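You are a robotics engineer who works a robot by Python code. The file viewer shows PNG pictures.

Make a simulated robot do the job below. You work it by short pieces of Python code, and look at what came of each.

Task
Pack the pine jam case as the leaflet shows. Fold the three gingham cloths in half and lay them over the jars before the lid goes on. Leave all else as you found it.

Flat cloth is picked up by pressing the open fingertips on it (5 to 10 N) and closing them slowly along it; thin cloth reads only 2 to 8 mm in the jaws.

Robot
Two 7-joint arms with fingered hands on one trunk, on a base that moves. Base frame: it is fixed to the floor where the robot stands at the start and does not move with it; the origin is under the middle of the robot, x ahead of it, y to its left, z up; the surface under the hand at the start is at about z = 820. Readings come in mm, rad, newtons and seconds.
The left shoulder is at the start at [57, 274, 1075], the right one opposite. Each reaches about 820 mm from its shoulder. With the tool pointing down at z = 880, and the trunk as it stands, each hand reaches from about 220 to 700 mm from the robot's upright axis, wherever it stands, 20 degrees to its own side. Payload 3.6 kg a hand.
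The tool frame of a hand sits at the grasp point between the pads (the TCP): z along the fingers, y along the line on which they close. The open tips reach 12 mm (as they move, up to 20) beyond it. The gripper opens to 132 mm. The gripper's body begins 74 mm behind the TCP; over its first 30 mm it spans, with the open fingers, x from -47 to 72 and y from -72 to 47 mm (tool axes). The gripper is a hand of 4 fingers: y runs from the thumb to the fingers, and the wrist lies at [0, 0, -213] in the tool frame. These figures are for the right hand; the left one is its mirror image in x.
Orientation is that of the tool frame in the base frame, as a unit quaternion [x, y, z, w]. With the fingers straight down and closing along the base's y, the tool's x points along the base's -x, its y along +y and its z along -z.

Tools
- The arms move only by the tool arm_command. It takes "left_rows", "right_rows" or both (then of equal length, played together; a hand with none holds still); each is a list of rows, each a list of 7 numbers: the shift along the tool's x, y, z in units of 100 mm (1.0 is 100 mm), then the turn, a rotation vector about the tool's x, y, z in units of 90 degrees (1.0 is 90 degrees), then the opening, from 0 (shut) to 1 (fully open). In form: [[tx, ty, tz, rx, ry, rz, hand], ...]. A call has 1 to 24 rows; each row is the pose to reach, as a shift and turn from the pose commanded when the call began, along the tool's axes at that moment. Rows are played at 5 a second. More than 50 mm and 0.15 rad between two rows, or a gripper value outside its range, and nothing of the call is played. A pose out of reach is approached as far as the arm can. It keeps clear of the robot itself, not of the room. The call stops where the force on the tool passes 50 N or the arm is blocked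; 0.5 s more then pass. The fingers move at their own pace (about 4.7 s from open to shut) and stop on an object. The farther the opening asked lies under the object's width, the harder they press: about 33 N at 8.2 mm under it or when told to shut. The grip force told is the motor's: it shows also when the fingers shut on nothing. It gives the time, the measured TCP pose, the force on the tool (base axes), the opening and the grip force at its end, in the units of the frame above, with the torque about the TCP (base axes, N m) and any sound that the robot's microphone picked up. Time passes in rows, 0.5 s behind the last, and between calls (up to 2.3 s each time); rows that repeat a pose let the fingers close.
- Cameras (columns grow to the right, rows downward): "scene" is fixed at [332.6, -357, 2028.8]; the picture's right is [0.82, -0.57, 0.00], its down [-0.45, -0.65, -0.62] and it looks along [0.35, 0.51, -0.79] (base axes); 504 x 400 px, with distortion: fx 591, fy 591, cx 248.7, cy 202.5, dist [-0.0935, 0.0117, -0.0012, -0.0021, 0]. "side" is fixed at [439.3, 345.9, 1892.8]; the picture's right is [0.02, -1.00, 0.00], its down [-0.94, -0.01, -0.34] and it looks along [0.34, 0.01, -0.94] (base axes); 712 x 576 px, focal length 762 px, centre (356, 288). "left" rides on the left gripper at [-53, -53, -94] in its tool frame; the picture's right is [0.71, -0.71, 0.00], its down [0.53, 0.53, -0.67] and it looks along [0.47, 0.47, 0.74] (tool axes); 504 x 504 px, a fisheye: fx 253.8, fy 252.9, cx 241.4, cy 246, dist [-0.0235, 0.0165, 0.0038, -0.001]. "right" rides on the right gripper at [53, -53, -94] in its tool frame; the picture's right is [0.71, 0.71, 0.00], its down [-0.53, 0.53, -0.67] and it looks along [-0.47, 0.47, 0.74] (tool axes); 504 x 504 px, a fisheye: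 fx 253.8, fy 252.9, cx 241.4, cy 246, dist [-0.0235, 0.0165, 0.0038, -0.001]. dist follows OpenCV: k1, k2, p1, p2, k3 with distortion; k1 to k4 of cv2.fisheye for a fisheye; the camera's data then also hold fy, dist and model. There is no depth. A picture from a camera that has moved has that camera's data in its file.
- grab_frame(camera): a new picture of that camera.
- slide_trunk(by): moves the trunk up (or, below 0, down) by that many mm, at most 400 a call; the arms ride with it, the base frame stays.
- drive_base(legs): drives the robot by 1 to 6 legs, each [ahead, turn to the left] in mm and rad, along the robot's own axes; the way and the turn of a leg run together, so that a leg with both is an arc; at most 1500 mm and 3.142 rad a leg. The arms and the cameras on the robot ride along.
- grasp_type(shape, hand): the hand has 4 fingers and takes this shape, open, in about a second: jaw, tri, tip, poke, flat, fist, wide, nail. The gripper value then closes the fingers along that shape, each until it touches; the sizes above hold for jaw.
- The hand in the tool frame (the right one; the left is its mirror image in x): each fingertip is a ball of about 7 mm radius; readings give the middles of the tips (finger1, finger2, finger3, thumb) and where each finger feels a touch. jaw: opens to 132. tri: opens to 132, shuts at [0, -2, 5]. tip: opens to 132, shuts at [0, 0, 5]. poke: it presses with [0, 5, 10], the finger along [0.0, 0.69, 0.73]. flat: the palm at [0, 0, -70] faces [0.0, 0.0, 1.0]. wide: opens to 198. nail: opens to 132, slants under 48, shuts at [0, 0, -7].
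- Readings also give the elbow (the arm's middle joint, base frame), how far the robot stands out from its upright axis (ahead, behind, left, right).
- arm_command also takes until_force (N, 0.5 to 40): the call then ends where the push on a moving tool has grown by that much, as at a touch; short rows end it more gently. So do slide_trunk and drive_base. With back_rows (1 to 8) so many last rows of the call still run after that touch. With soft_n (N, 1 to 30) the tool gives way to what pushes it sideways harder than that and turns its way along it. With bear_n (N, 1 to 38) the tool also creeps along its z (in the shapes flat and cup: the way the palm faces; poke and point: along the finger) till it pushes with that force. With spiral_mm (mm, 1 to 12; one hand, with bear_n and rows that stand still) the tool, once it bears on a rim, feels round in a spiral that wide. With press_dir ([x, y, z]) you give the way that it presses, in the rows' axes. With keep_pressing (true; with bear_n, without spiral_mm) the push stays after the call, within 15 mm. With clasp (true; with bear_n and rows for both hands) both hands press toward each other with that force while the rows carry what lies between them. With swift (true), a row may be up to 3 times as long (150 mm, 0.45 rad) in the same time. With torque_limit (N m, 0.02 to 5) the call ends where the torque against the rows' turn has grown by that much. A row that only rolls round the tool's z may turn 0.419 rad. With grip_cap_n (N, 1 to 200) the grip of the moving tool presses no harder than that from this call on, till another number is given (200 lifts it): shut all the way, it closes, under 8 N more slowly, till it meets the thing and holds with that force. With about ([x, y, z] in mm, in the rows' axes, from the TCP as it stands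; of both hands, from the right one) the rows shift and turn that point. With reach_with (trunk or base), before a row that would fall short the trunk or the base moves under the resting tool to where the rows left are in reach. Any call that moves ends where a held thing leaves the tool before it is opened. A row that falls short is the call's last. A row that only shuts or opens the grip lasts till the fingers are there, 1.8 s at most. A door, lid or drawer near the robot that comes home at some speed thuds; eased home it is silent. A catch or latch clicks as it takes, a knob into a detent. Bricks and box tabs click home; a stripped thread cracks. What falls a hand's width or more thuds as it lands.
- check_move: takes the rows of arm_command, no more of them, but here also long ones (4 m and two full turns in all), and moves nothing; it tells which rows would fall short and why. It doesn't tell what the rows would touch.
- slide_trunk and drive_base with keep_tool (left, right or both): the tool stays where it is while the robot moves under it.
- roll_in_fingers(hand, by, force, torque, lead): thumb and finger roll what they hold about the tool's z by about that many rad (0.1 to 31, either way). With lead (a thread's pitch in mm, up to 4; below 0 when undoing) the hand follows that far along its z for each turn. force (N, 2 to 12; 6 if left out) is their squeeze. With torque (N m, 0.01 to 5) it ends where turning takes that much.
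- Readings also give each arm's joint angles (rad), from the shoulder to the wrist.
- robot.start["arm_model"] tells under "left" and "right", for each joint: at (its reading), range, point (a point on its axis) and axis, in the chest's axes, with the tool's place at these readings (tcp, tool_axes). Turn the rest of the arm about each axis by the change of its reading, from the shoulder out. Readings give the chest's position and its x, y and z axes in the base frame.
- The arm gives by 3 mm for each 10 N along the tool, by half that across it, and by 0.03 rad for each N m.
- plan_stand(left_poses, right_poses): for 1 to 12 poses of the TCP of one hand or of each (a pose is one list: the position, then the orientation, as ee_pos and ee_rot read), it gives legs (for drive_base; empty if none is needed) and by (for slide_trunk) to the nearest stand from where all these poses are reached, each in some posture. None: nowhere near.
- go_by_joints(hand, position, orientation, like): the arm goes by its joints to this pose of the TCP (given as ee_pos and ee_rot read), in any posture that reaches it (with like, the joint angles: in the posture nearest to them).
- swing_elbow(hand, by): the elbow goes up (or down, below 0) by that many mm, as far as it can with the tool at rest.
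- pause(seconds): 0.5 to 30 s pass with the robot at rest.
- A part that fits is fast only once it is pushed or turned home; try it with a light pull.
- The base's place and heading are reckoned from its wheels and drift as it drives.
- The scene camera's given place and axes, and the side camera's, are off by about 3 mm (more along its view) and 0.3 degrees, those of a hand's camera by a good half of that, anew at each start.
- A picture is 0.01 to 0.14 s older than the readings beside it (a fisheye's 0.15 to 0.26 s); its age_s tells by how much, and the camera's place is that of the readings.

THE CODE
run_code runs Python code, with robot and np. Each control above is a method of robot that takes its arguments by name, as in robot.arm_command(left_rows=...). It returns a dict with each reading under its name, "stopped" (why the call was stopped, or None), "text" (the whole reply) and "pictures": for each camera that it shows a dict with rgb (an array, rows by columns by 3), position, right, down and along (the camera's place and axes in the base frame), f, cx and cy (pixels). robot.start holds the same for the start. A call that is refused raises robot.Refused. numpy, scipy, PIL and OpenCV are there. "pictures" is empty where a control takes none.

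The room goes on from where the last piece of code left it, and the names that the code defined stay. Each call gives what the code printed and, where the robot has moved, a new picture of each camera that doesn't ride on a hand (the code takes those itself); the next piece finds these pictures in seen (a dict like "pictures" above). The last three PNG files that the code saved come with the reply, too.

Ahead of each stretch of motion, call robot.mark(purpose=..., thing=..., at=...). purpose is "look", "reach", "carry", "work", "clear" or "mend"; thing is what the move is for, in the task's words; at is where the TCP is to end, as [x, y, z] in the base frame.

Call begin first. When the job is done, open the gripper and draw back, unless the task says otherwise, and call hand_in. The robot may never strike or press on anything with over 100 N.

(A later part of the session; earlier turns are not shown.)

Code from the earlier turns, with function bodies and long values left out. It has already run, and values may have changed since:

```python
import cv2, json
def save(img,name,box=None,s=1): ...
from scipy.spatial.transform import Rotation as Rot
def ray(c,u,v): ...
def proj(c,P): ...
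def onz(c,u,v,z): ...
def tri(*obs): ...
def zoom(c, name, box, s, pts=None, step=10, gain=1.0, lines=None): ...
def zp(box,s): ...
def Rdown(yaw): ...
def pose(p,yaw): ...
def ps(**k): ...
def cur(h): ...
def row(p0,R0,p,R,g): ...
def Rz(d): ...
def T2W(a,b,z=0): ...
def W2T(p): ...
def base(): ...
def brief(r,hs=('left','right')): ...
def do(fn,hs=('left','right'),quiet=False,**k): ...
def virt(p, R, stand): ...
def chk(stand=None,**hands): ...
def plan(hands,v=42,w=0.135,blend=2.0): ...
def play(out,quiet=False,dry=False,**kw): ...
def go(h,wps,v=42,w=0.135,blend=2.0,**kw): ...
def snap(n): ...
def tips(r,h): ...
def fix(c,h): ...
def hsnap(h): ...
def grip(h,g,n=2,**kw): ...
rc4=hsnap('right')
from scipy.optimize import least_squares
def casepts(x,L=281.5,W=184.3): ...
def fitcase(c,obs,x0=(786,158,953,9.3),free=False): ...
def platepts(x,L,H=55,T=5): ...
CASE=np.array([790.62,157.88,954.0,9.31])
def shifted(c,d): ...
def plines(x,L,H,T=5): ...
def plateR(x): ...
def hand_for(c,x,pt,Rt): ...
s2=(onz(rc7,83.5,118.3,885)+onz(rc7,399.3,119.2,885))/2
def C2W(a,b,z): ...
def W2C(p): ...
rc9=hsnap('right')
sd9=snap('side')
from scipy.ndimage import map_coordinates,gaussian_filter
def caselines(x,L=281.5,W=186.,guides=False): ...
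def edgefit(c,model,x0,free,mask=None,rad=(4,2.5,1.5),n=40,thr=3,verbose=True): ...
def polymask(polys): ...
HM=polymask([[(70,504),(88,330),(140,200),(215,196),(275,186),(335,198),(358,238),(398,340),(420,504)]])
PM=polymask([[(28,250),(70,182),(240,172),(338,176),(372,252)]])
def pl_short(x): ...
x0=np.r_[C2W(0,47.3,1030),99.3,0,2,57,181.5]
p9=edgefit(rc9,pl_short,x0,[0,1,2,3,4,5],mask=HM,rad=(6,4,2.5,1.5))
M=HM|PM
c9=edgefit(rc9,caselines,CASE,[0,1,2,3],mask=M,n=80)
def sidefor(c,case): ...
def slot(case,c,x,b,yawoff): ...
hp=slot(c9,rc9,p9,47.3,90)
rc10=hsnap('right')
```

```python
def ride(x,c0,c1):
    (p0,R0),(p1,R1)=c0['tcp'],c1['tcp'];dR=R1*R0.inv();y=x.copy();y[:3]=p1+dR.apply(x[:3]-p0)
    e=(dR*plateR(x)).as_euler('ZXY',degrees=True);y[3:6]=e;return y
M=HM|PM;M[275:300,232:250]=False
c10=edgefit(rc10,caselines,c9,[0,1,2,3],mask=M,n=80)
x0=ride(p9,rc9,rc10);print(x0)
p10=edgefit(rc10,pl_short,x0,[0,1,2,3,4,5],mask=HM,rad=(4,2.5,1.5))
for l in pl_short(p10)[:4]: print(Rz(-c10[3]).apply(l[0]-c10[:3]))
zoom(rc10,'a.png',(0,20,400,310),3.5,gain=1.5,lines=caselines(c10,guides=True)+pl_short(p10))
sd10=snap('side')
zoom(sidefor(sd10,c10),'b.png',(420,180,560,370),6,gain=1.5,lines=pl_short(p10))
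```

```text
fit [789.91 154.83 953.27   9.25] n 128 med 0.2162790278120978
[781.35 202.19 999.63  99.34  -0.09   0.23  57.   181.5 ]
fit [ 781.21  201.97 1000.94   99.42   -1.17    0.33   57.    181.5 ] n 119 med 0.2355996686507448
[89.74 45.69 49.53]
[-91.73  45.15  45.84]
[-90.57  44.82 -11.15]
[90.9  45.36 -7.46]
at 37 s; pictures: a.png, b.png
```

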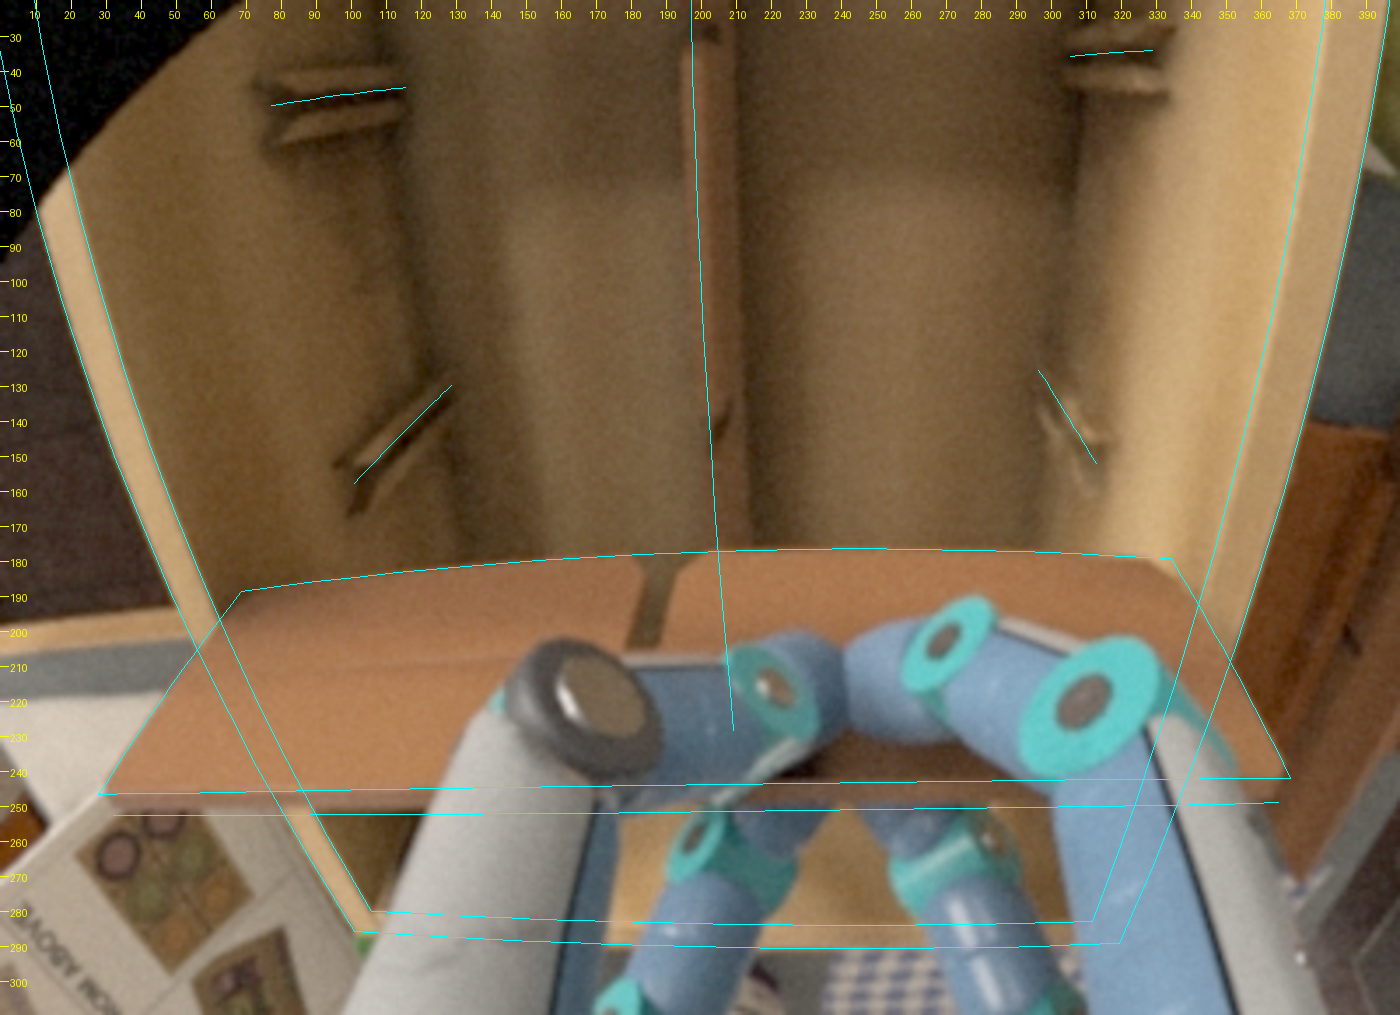

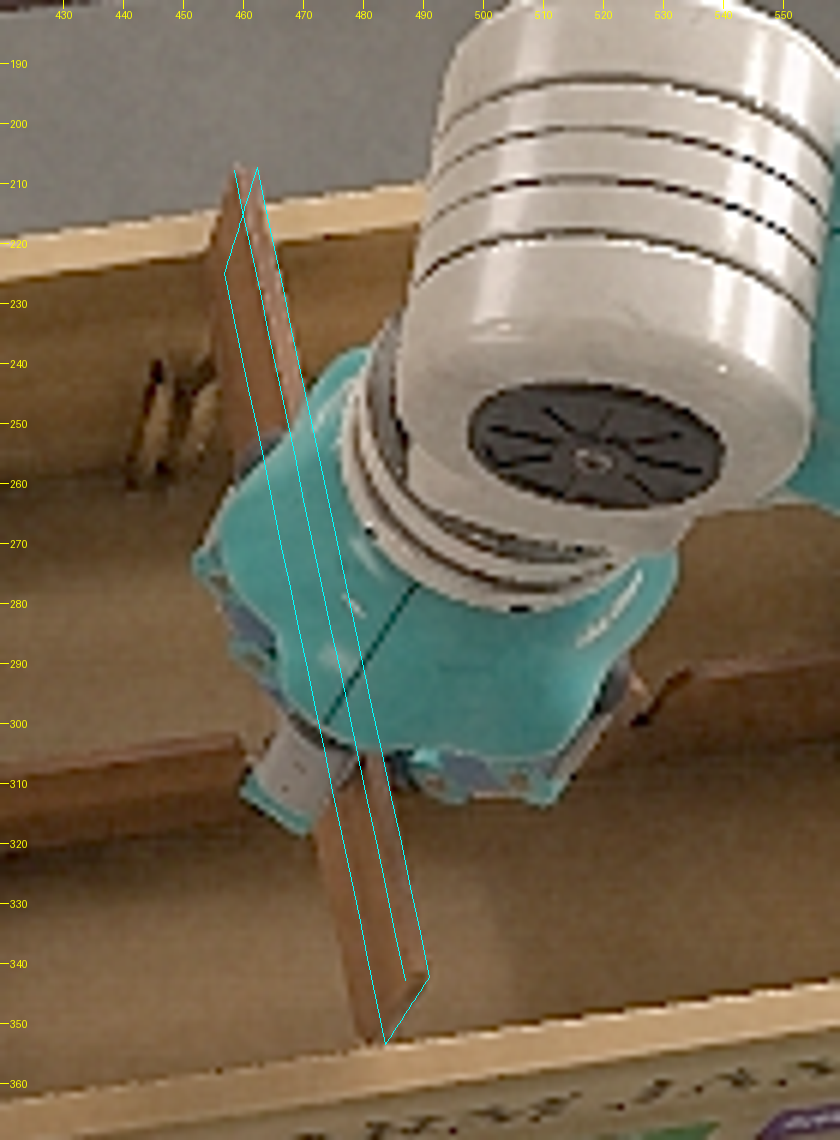

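```python
cc=c10.copy();cc[:3]+=Rz(c10[3]).apply([-1.6,0,0])
hp=slot(cc,rc10,p10,47.4,90);print(hp(998)[0])
r=go('right',[(*hp(997),0),(*hp(960),0)],v=7,w=0.02,blend=1.5,until_force=5)
rc11=hsnap('right');zoom(rc11,'a.png',(0,20,430,330),3.2,gain=1.6,step=20)
```

```text
[752.26 198.43 987.24]
rows 8
t 39.0 stopped: None
right [753.4, 198.6, 949.6] yaw/tilts [54.76  2.    3.36] F [-0.7, -0.3, 0.0] T [0.03, -0.03, 0.0] gap 4.5 gf 33.4 q [1.822, 1.159, -1.62, 1.414, 1.967, -1.457, -1.145] elb [679.9, -93.0, 1171.9]
  > right_touch: [[5.6, 2.5, 8.5], [2.2, 6.3, 6.7], [-6.1, -3.3, 6.9], [-2.0, -5.9, 4.8]]
  > right joints allow a turn about the tool's z of: [4.363, -1.92]
at 39 s; pictures: scene, side, a.png
```

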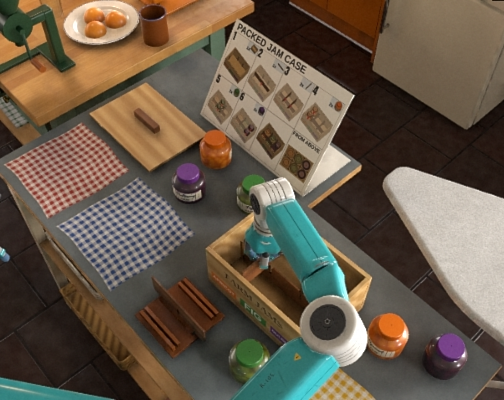

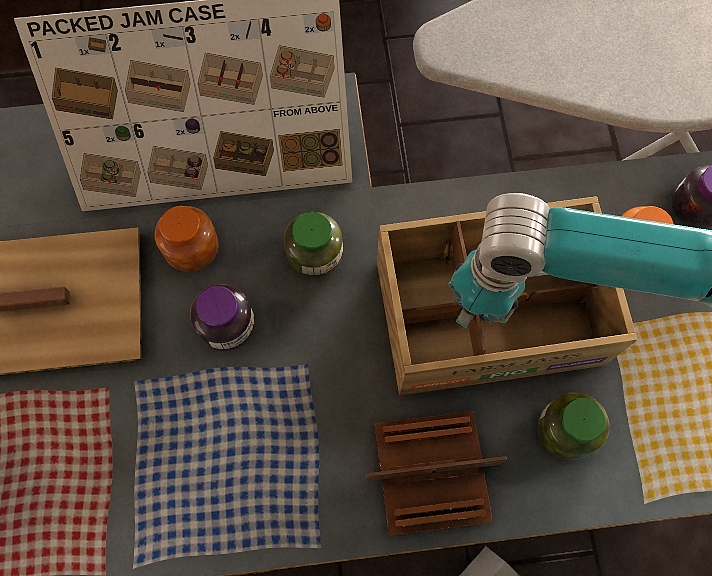

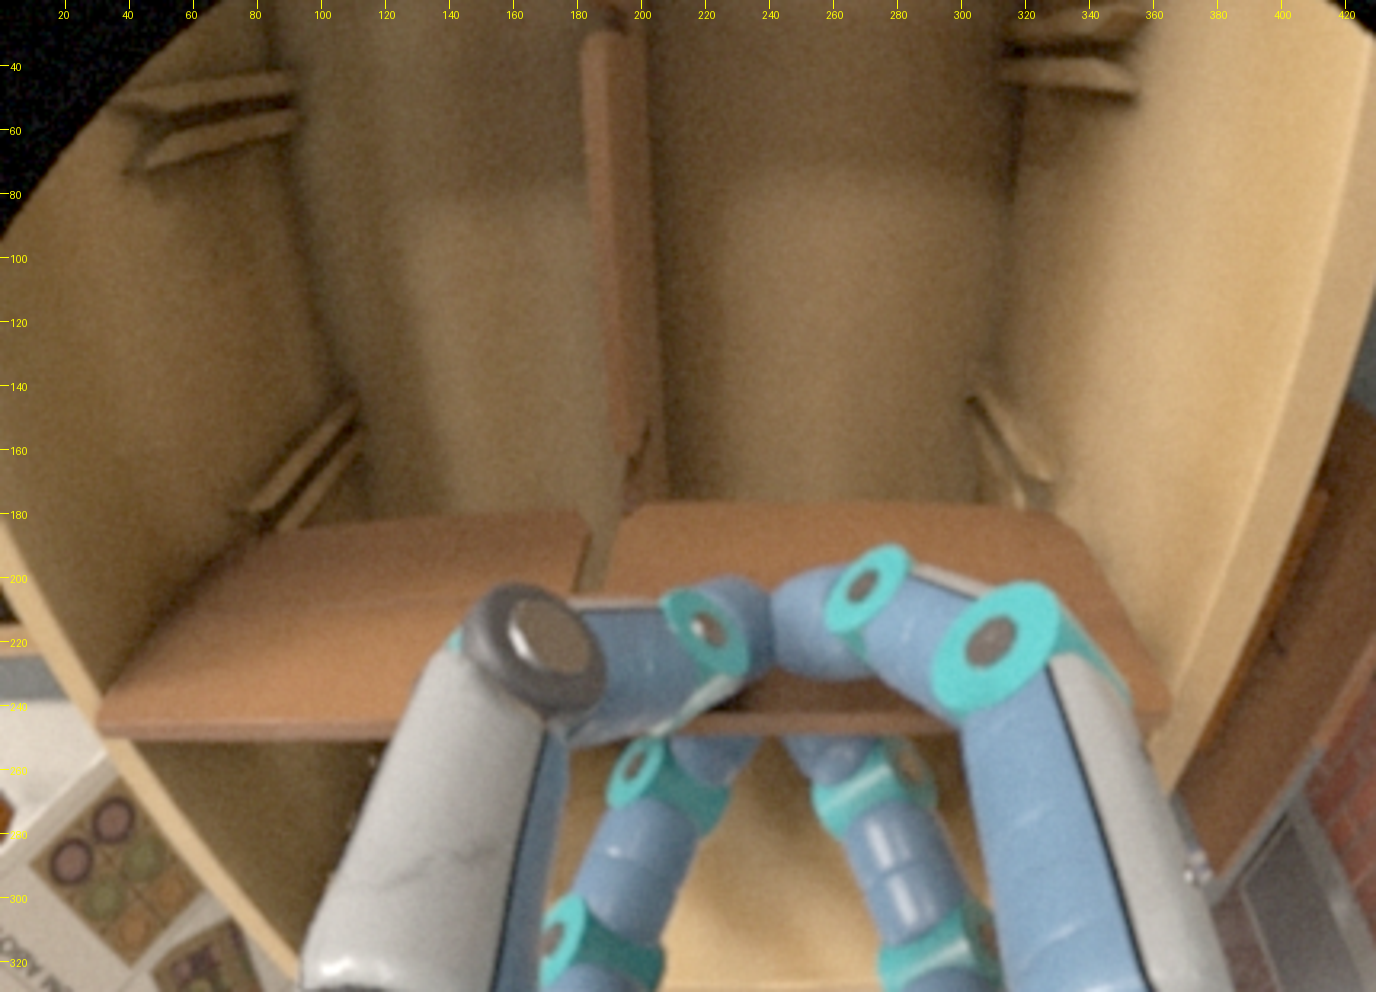

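```python
r=go('right',[(*hp(897),0,8),(*hp(879),0,3)],blend=1.5,until_force=7)
rc12=hsnap('right');zoom(rc12,'a.png',(0,20,430,330),3.2,gain=1.7,step=20)
```

```text
rows 16
t 43.2 stopped: stopped in row 15 (right hand): the force on the tool changed by as much as was asked; the commanded pose now lies on the row's line, as far along as the tool got
right [751.4, 198.1, 877.7] yaw/tilts [54.86  2.41  3.14] F [0.0, 0.4, 1.9] T [0.0, -0.08, 0.06] gap 4.5 gf 32.9 q [1.709, 1.14, -1.651, 1.461, 1.909, -1.316, -1.124] elb [688.1, -90.0, 1143.1]
  > right_touch: [[6.5, 2.4, 9.3], [3.7, 5.8, 7.2], [-4.5, -2.5, 6.8], [-2.1, -4.8, 5.3]]
  > right joints allow a turn about the tool's z of: [4.363, -1.92]
  > stopped in row 15 (right hand): the force on the tool changed by as much as was asked; the commanded pose now lies on the row's line, as far along as the tool got
at 43 s; pictures: scene, side, a.png
```

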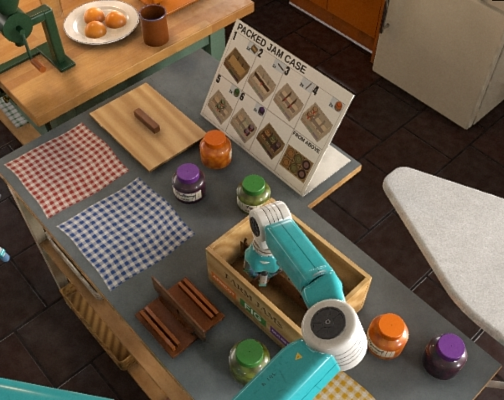

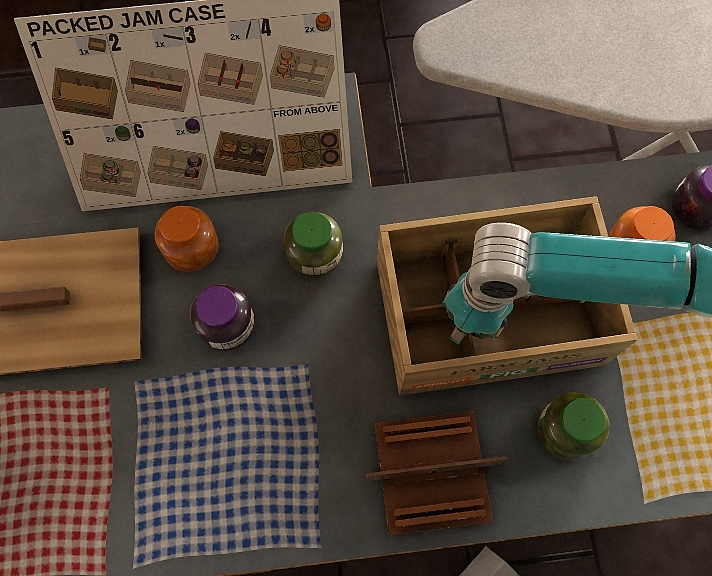

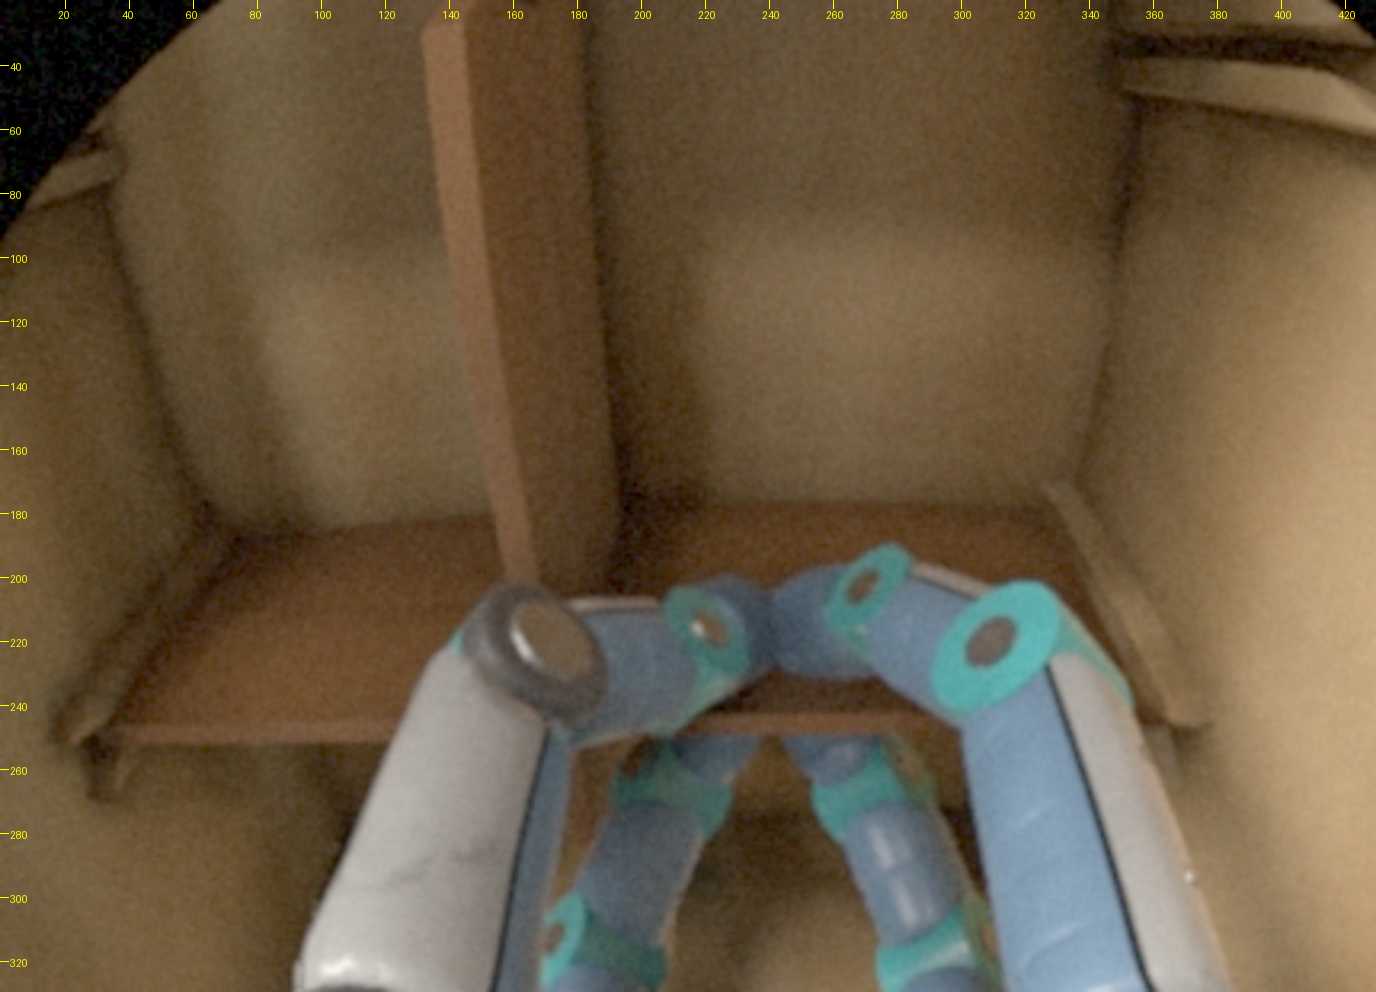

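```python
robot.mark(purpose='clear',thing='short divider',at=list(C2W(-30,47,990)))
r=grip('right',0.17,1,quiet=True)
p,R=cur('right')
g=s2+T2W(0,-30);print(g)
robot.mark(purpose='reach',thing='second short divider',at=[g[0],g[1],877])
r=go('right',[(p+[0,0,35],R,0.2,25),(p+[-3,0,112],Rdown(50),0.28),((g[0]+45,g[1],992),Rdown(-25),0.28),((g[0],g[1],925),Rdown(-37.2),0.28,30)],v=40,w=0.14)
rc13=hsnap('right');zoom(rc13,'a.png',(100,90,460,330),3.9,gain=1.7)
sd13=snap('side');zoom(sd13,'b.png',(365,180,655,405),4.5,gain=1.5)
```

```text
right [[19.4, 0.3, 6.0], [0.1, 18.5, 5.0], [-15.3, -0.2, 3.8], [-0.3, -19.8, 5.1]]
[559.9  215.96 885.  ]
rows 18
t 48.7 stopped: None
right [561.0, 215.8, 925.2] yaw/tilts [-36.83  -0.07   0.22] F [-0.1, 0.1, 0.2] T [-0.02, -0.01, 0.0] gap 36.1 gf 0.1 q [2.072, 1.011, -1.798, 1.946, 1.997, -1.227, 1.066] elb [648.0, -48.0, 1224.0]
  > right joints allow a turn about the tool's z of: [2.443, -4.189]
at 49 s; pictures: scene, side, a.png, b.png
```

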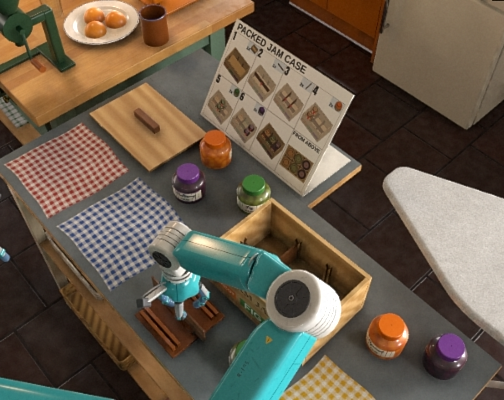

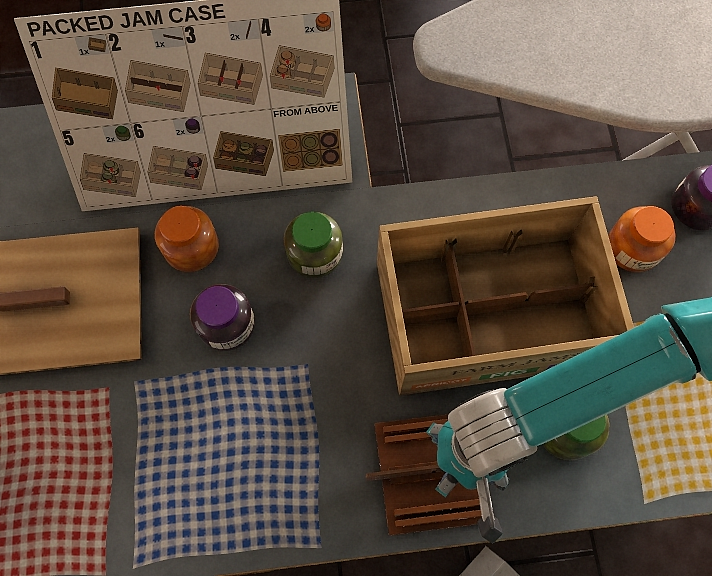

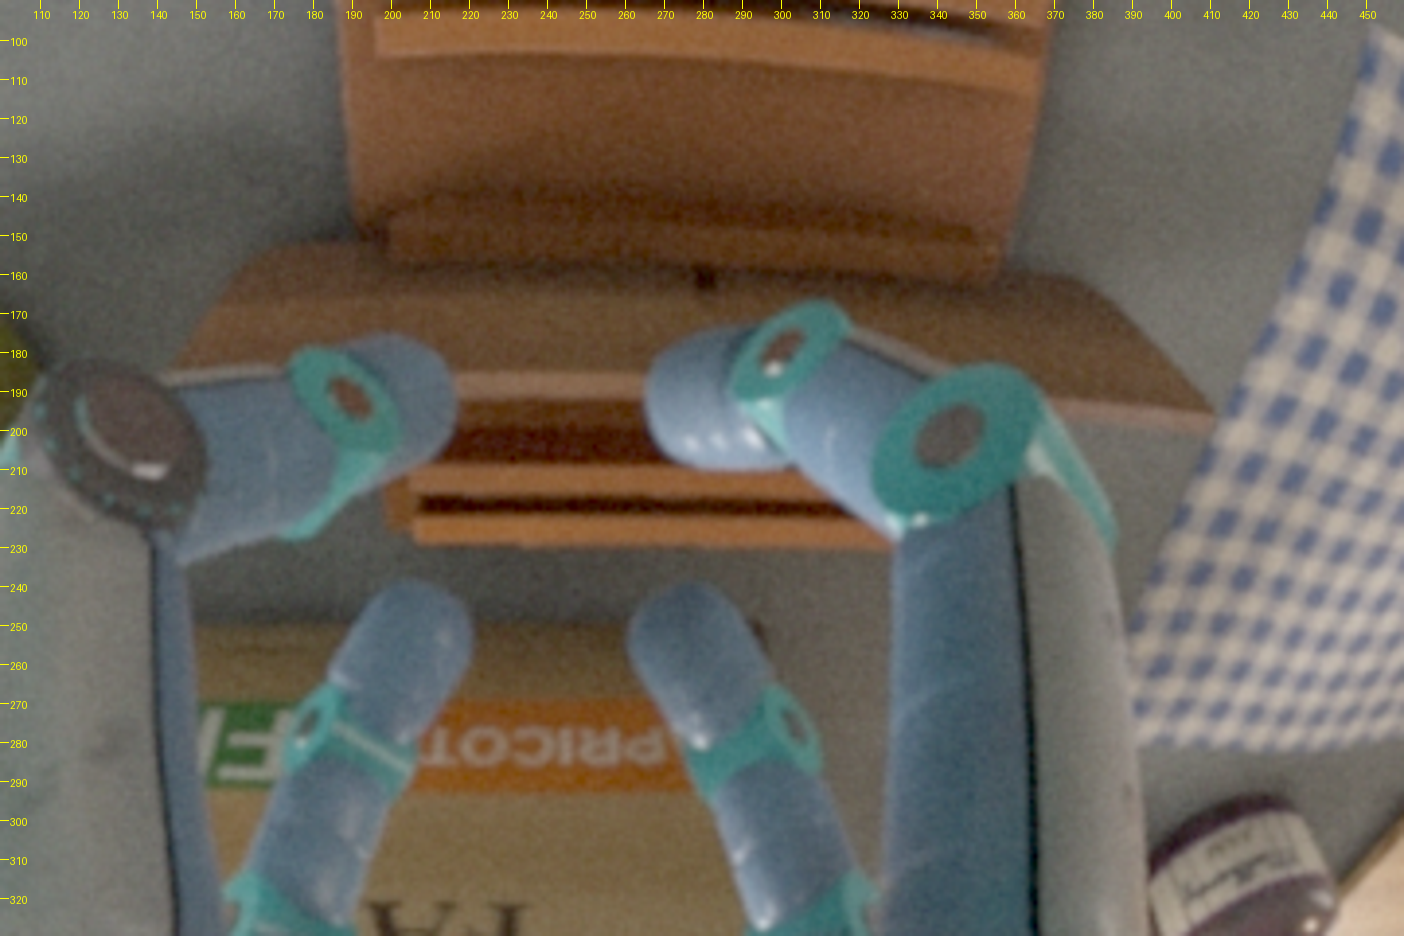

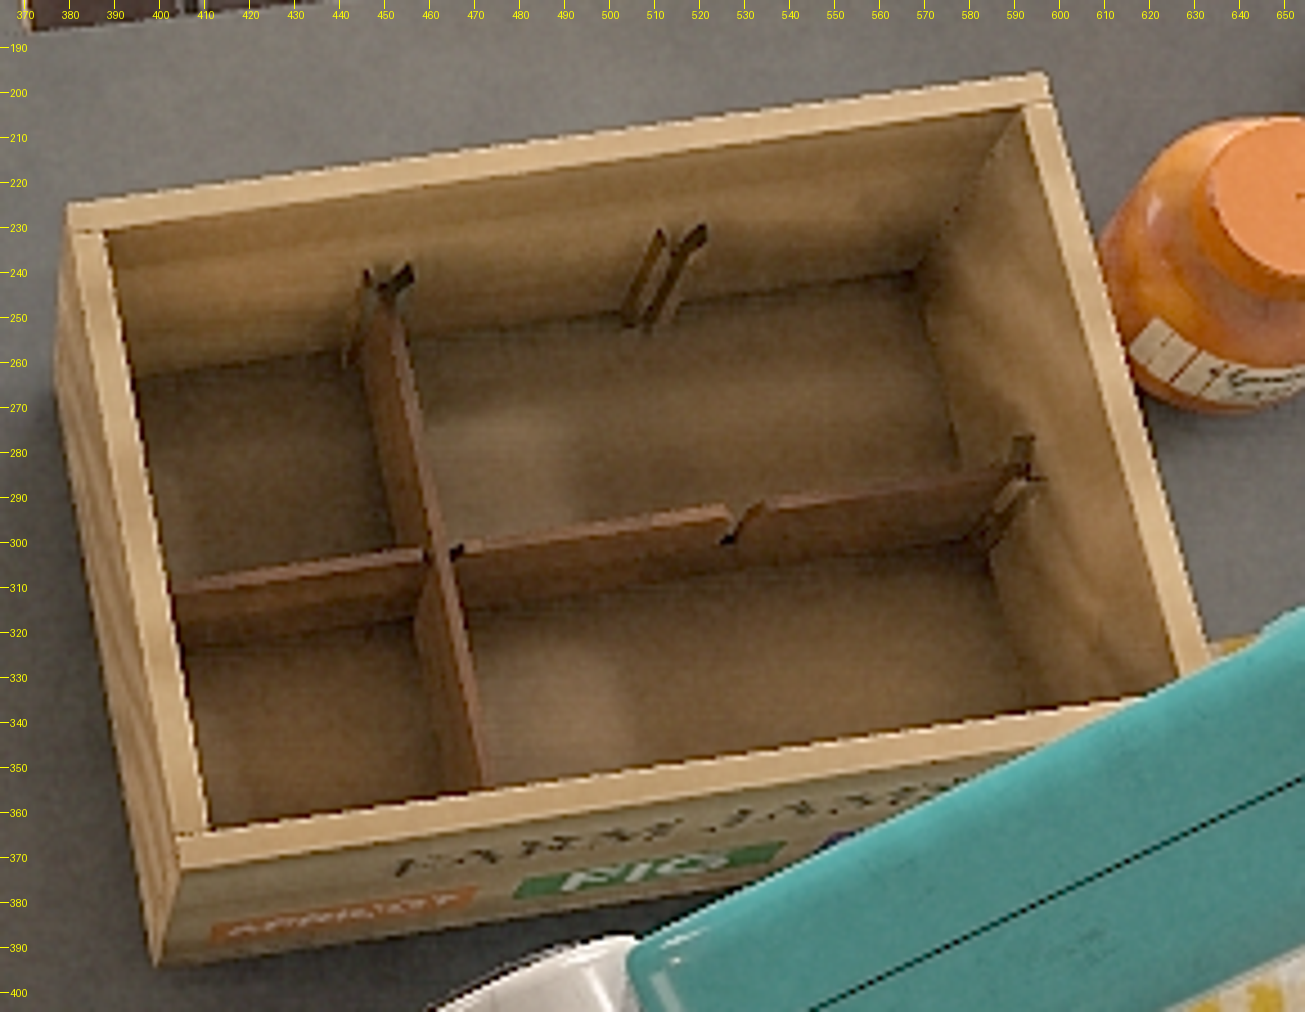

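```python
m=onz(rc13,241,188.2,885.5);print(m,g)
g=g+T2W(W2T(m)[0]-W2T(g)[0],0)
r=go('right',[((g[0],g[1],905),Rdown(-37.2),0.27),((g[0],g[1],877),Rdown(-37.2),0.24)],v=20)
r=grip('right',0.0,1)
assert r['right_finger_gap']<9 and 'right_touch' in r
robot.mark(purpose='carry',thing='second short divider',at=list(C2W(-30,-47.3,877)))
p,R=cur('right')
r=go('right',[(p+[0,0,35],R,0,18),(p+[0,0,140],R,0),(C2W(-30.5,-47.3,1022),Rdown(-125.7),0)],v=40,w=0.14)
rc14=hsnap('right');sd14=snap('side')
PM2=polymask([[(112,252),(142,176),(240,172),(412,182),(455,252)]])
M=HM|PM2;M[256:280,230:252]=False
c14=edgefit(rc14,caselines,CASE,[0,1,2,3],mask=M,n=80)
x0=np.r_[C2W(0,-47.3,1031),-80.7,0,3.5,57,182.5]
p14=edgefit(rc14,pl_short,x0,[0,1,2,3,4,5],mask=HM,rad=(6,4,2.5,1.5))
zoom(rc14,'a.png',(90,0,470,290),3.7,gain=1.5,lines=caselines(c14,guides=True)+pl_short(p14))
zoom(sidefor(sd14,c14),'b.png',(490,170,650,370),6,gain=1.5,lines=pl_short(p14))
for l in pl_short(p14)[:4]: print(Rz(-c14[3]).apply(l[0]-c14[:3]))
```

```text
[558.93 215.69 885.5 ] [559.9  215.96 885.  ]
rows 5
t 50.0 stopped: None
right [558.7, 215.3, 877.3] yaw/tilts [-37.34   0.33  -0.25] F [0.0, -0.1, 0.1] T [0.03, 0.01, 0.02] gap 30.7 gf 0.0 q [2.009, 0.963, -1.857, 1.967, 1.918, -1.129, 1.115] elb [652.9, -33.1, 1206.1]
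  > right joints allow a turn about the tool's z of: [2.269, -4.189]
t 51.9 stopped: None
right [559.2, 215.4, 877.4] yaw/tilts [-37.34   0.18  -0.18] F [1.6, 0.1, 0.0] T [0.05, -0.06, 0.01] gap 4.3 gf 33.2 q [2.009, 0.965, -1.857, 1.967, 1.916, -1.129, 1.115] elb [652.8, -33.8, 1206.0]
  > left_mean force: [0.02, 0.04, -0.11]
  > right_mean force: [0.49, 0.05, 0.28]
  > right_touch: [[4.9, 3.3, 7.9], [3.2, 7.6, 8.3], [-7.1, -3.1, 7.7], [-1.7, -3.6, 4.4]]
  > right joints allow a turn about the tool's z of: [2.269, -4.189]
right [[6.8, -0.5, 4.6], [0.3, 9.2, 4.0], [-8.8, -0.1, 5.0], [-0.4, -6.5, 4.3]]
rows 18
t 56.0 stopped: None
right [767.4, 106.3, 1021.5] yaw/tilts [-125.9    -0.1     0.05] F [0.2, -0.1, -0.7] T [0.01, 0.03, 0.0] gap 4.4 gf 33.3 q [2.234, 1.353, -2.037, 1.522, 2.117, -1.511, 1.866] elb [649.0, -159.0, 1237.9]
  > right_touch: [[4.6, 3.4, 8.3], [2.6, 5.7, 7.7], [-6.2, -2.9, 7.2], [-1.0, -4.0, 4.0]]
  > right joints allow a turn about the tool's z of: [1.222, -4.887]
fit [792.12 158.08 952.65  10.35] n 62 med 0.25682483823858027
fit [ 797.77  109.61 1031.52  -81.47   -0.65    3.     57.    182.5 ] n 136 med 0.253707259823548
[-94.27 -43.3   80.04]
[ 88.13 -49.09  77.97]
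[ 87.57 -46.1   21.05]
[-94.82 -40.3   23.13]
at 56 s; pictures: scene, side, a.png, b.png
```

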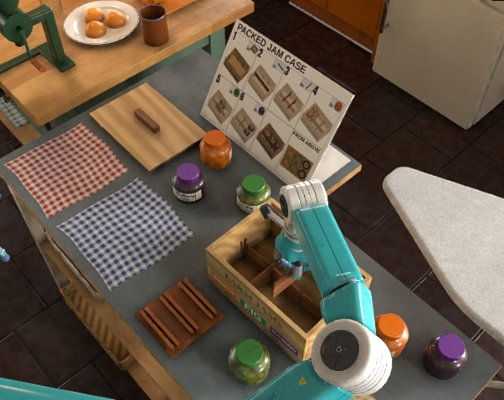

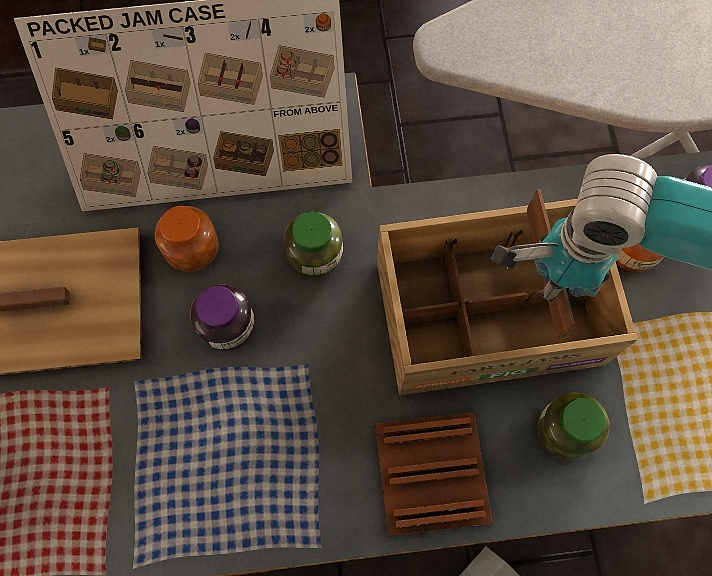

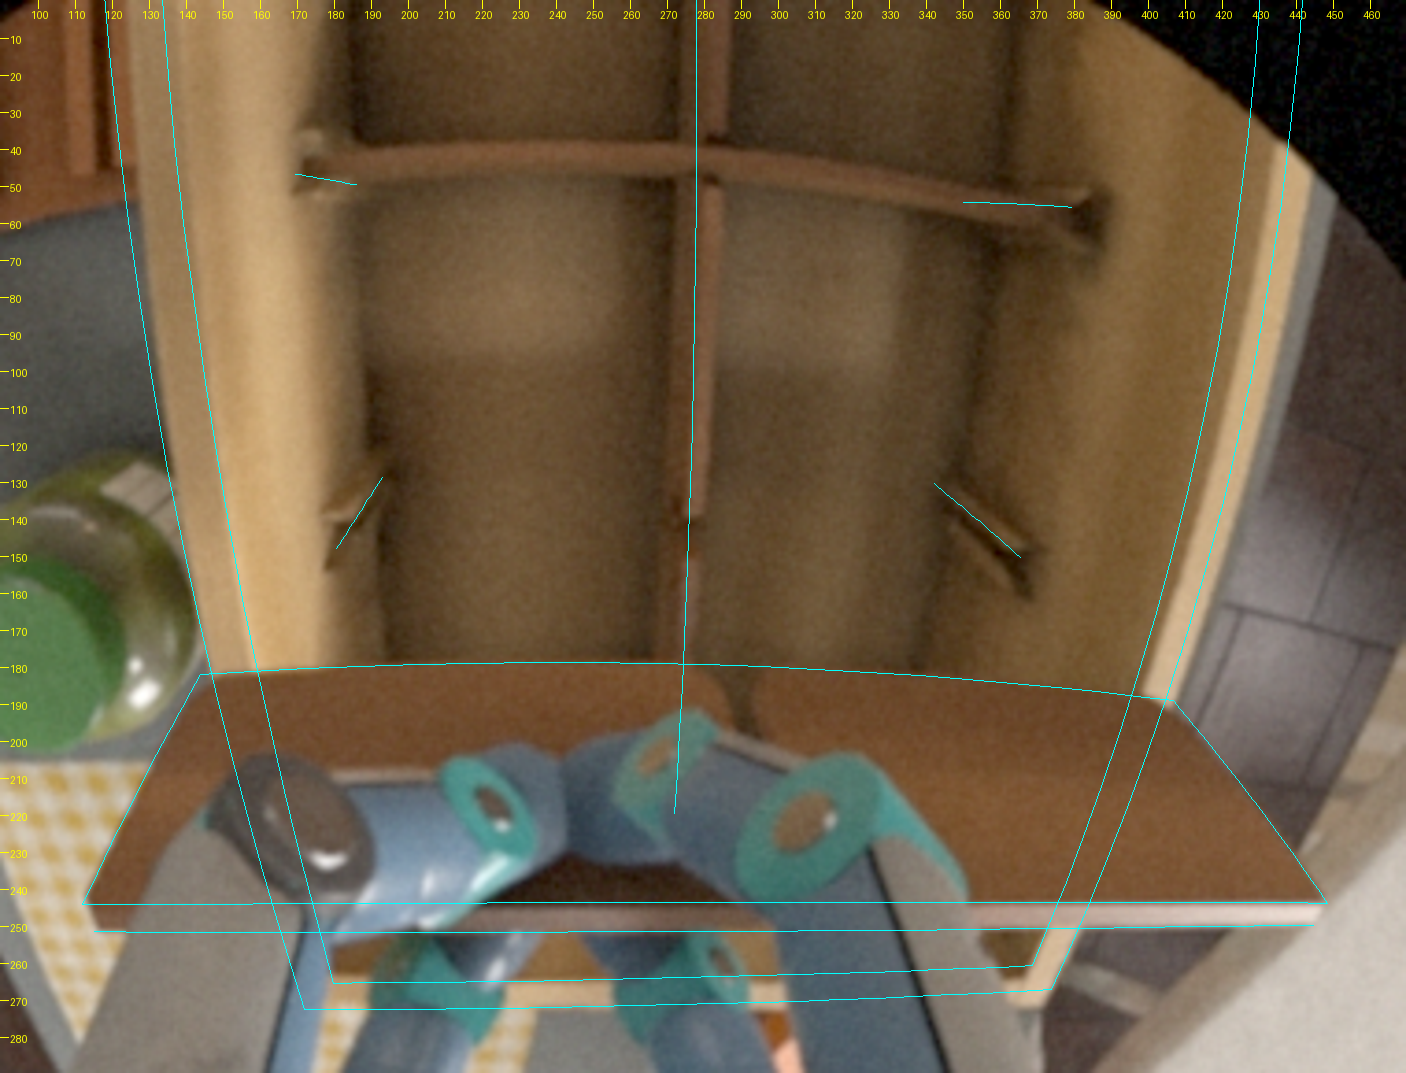

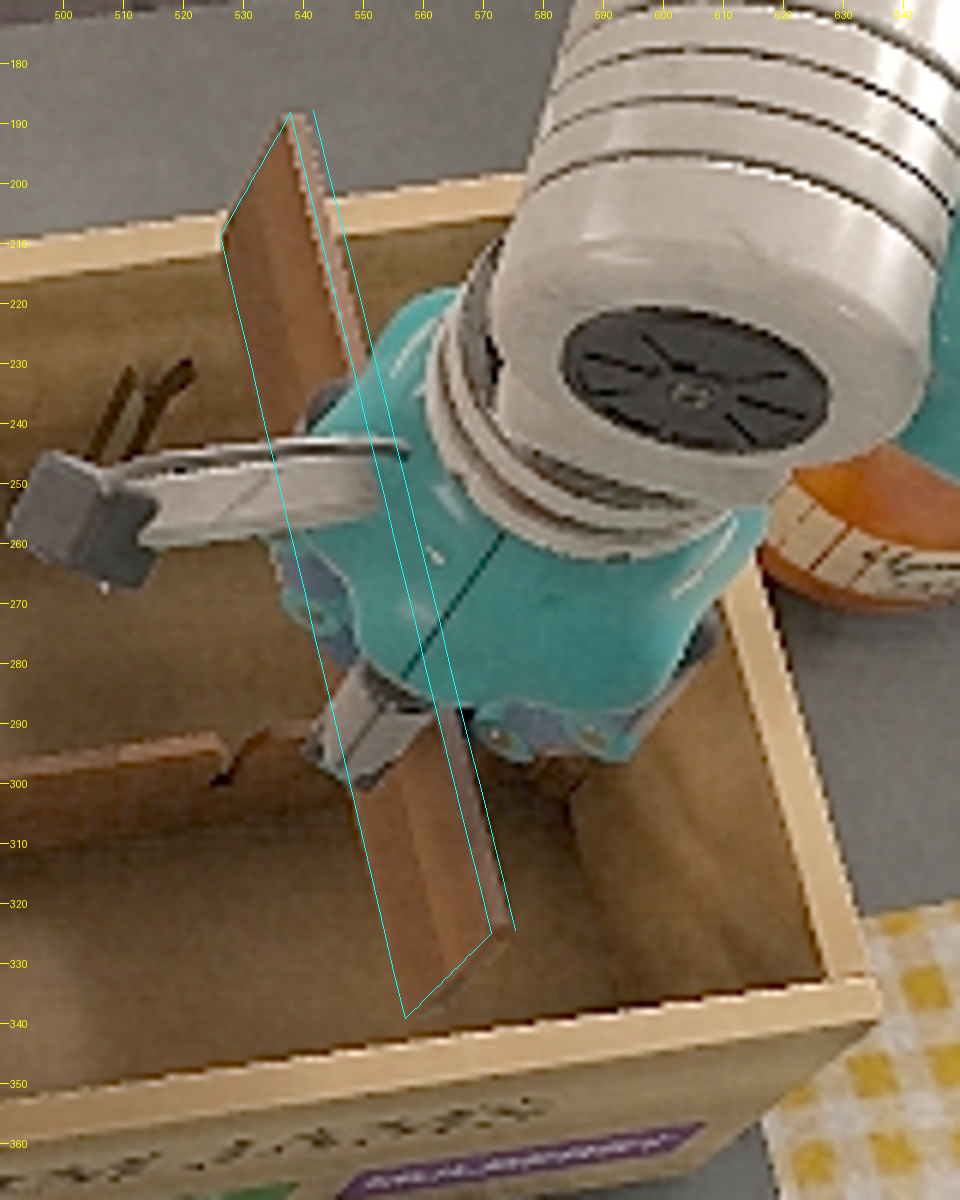

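```python
def score(c,lines,mask=None,n=80):
    im=gaussian_filter(c['rgb'].astype(float),(0.7,0.7,0));ts=(np.arange(n)+.5)/n;H,W=im.shape[:2]
    Pq=np.concatenate([a+(b-a)*ts[:,None] for a,b in lines]);dirs=np.concatenate([np.tile((b-a)/np.linalg.norm(b-a),(n,1)) for a,b in lines])
    q=proj(c,Pq);t=proj(c,Pq+dirs)-q;t/=np.linalg.norm(t,axis=1)[:,None];nn=np.c_[-t[:,1],t[:,0]]
    ok=(q[:,0]>6)&(q[:,0]<W-6)&(q[:,1]>6)&(q[:,1]<H-6)
    if c.get('model')=='fisheye': ok&=np.hypot(q[:,0]-c['cx'],q[:,1]-c['cy'])<275
    if mask is not None: ok&=~mask[np.clip(q[:,1].astype(int),0,H-1),np.clip(q[:,0].astype(int),0,W-1)]
    f=lambda s:np.stack([map_coordinates(im[...,k],[s[:,1],s[:,0]],order=1) for k in range(3)],-1)
    return (np.minimum(np.linalg.norm(f(q+.7*nn)-f(q-.7*nn),axis=1),25)*ok).sum()
def multifit(c,x0,mask,span=4,free=[0,1,2,3],dyaw=(0,)):
    best=[]
    for da in (-span,0,span):
        for db in (-span,0,span):
          for dy in dyaw:
            x=np.array(x0,float);x[:3]+=Rz(x[3]).apply([da,db,0]);x[3]+=dy
            try: x=edgefit(c,caselines,x,free,mask=mask,n=80,verbose=False)
            except Exception as e: continue
            best.append((score(c,caselines(x),mask),x))
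    best.sort(key=lambda t:-t[0])
    for s_,x in best[:3]: print(round(s_),x)
    return best[0][1]
M=HM|PM2;M[256:280,232:254]=False;M[256:280,356:372]=False
c14=multifit(rc14,CASE,M,3)
zoom(rc14,'a.png',(90,0,470,290),3.7,gain=1.5,lines=caselines(c14,guides=True)+pl_short(p14))
zoom(sidefor(sd14,c14),'b.png',(490,170,650,370),6,gain=1.5,lines=pl_short(p14))
for l in pl_short(p14)[:4]: print(Rz(-c14[3]).apply(l[0]-c14[:3]))
```

```text
3501 [793.55 160.54 956.1    8.36]
3496 [793.55 160.54 956.12   8.39]
3493 [793.54 160.58 956.13   8.38]
[-94.48 -48.78  76.59]
[ 88.   -48.23  74.51]
[ 87.35 -45.26  17.59]
[-95.14 -45.8   19.67]
at 56 s; pictures: a.png, b.png
```

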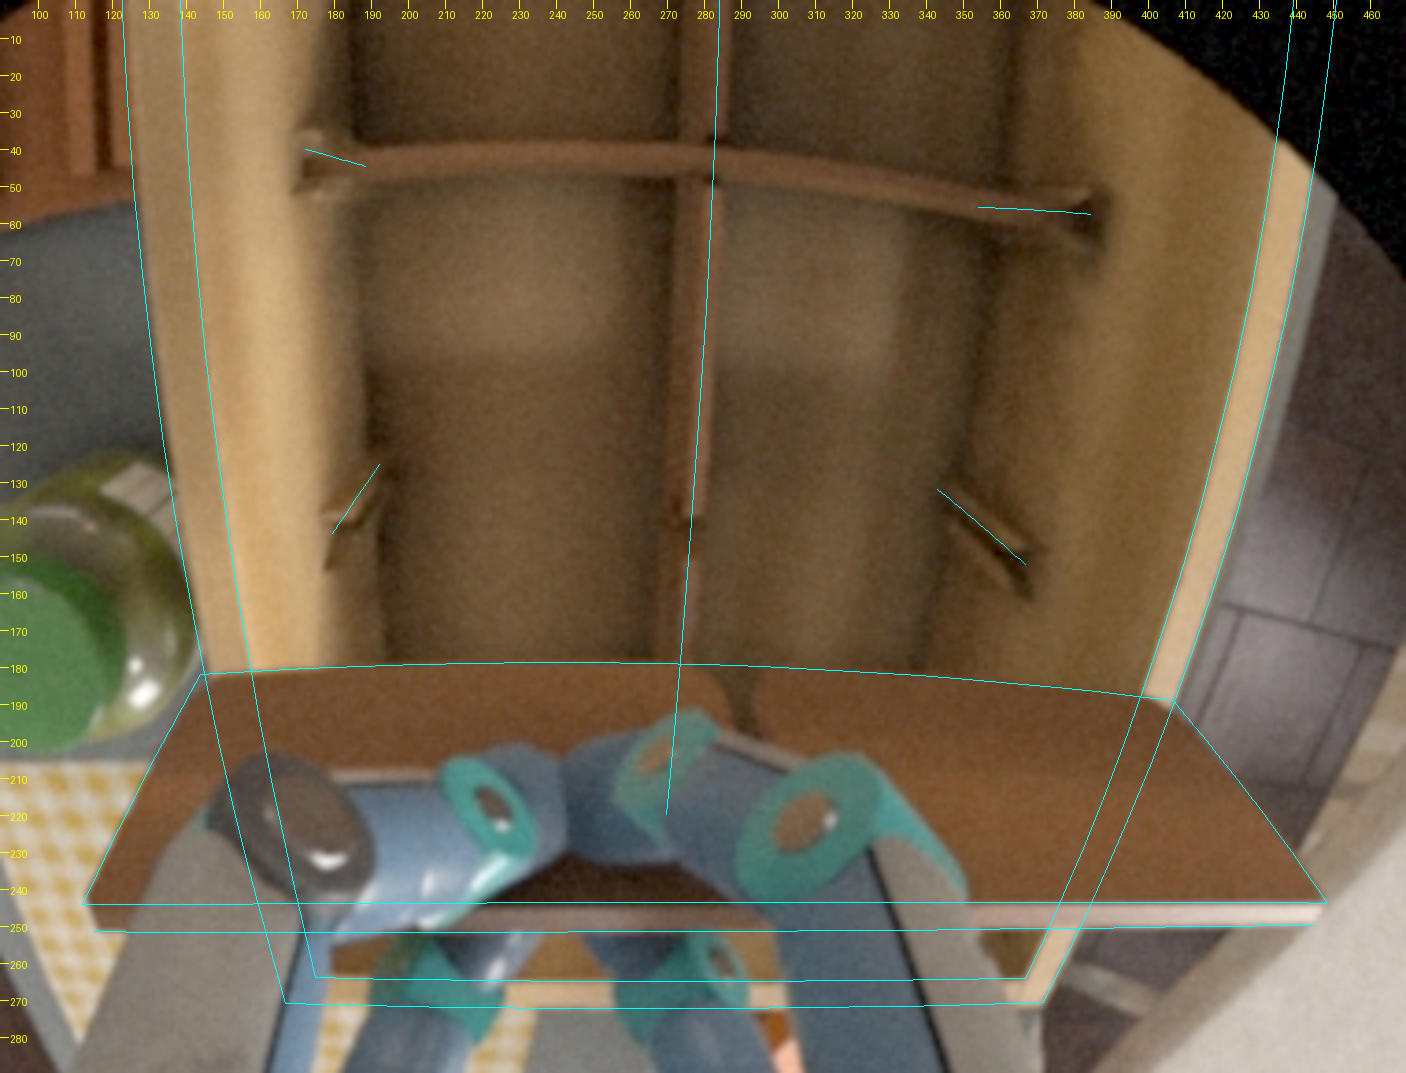

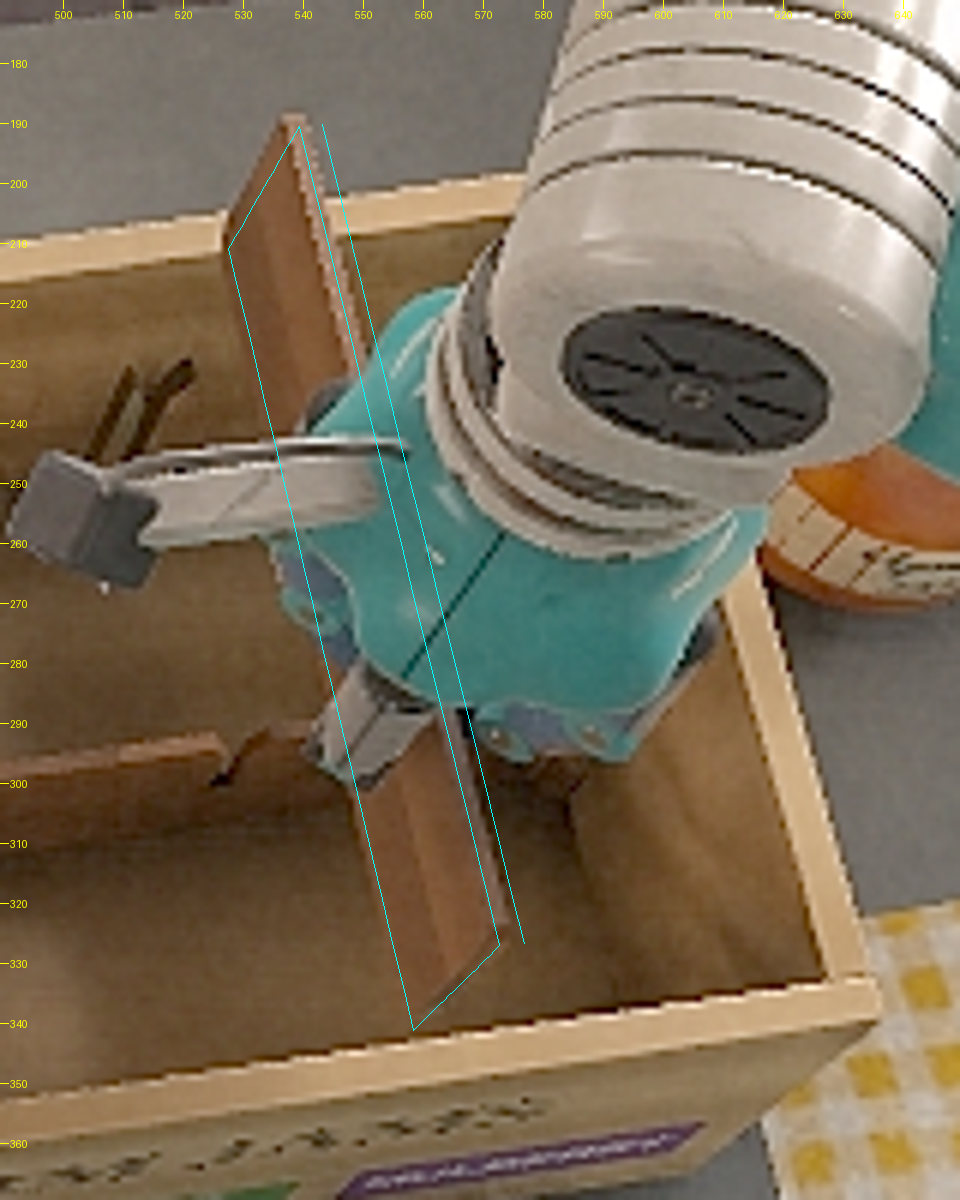

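```python
def case6(x,W=185.,L=281.5,divs=(1,)):
    R=Rz(x[3])*Rot.from_euler('xy',x[4:6],degrees=True);f=lambda a,b,z=954:R.apply([a,b,z-954])+x[:3]
    ls=[]
    for w,l in ((W/2+10,L/2+10),(W/2,L/2)):
        c=[f(-w,-l),f(-w,l),f(w,l),f(w,-l)];ls+=[(c[i],c[(i+1)%4]) for i in range(4)]
    for s_ in divs:
        for t in (-2.5,2.5): ls.append((f(-85,s_*47.3+t,886),f(85,s_*47.3+t,886)))
    ls.append((f(2.5,-135,886),f(2.5,135,886)))
    return ls
for x0 in ([792.5,159.5,955,9.0,0,0],[793.5,160.5,956,8.4,0,0],[792,159,954,9.3,0,0]):
    x6=edgefit(rc14,case6,x0,[0,1,2,3,4,5],mask=M,n=80,rad=(3,2,1.5),thr=2)
    R6=Rz(x6[3])*Rot.from_euler('xy',x6[4:6],degrees=True)
    print(np.array([R6.inv().apply(l[0]-x6[:3]) for l in pl_short(p14)[:4]]))
zoom(rc14,'a.png',(90,0,470,290),3.7,gain=1.5,lines=case6(x6)+pl_short(p14))
```

```text
fit [791.02 157.81 954.67   8.43  -0.22  -3.08] n 304 med 0.2875374455440928
[[-87.31 -46.64  82.66]
 [ 94.8  -46.28  70.78]
 [ 91.09 -43.08  13.99]
 [-91.02 -43.45  25.87]]
fit [793.6  162.44 957.42   8.63   0.15   0.61] n 294 med 0.21922627711644177
[[-95.84 -50.    74.39]
 [ 86.66 -50.33  74.25]
 [ 86.62 -47.5   17.32]
 [-95.88 -47.17  17.46]]
fit [791.03 157.8  954.64   8.45  -0.23  -3.04] n 301 med 0.2602582883587716
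[[-87.39 -46.61  82.62]
 [ 94.73 -46.32  70.86]
 [ 91.06 -43.12  14.07]
 [-91.06 -43.41  25.83]]
at 56 s; pictures: a.png
```

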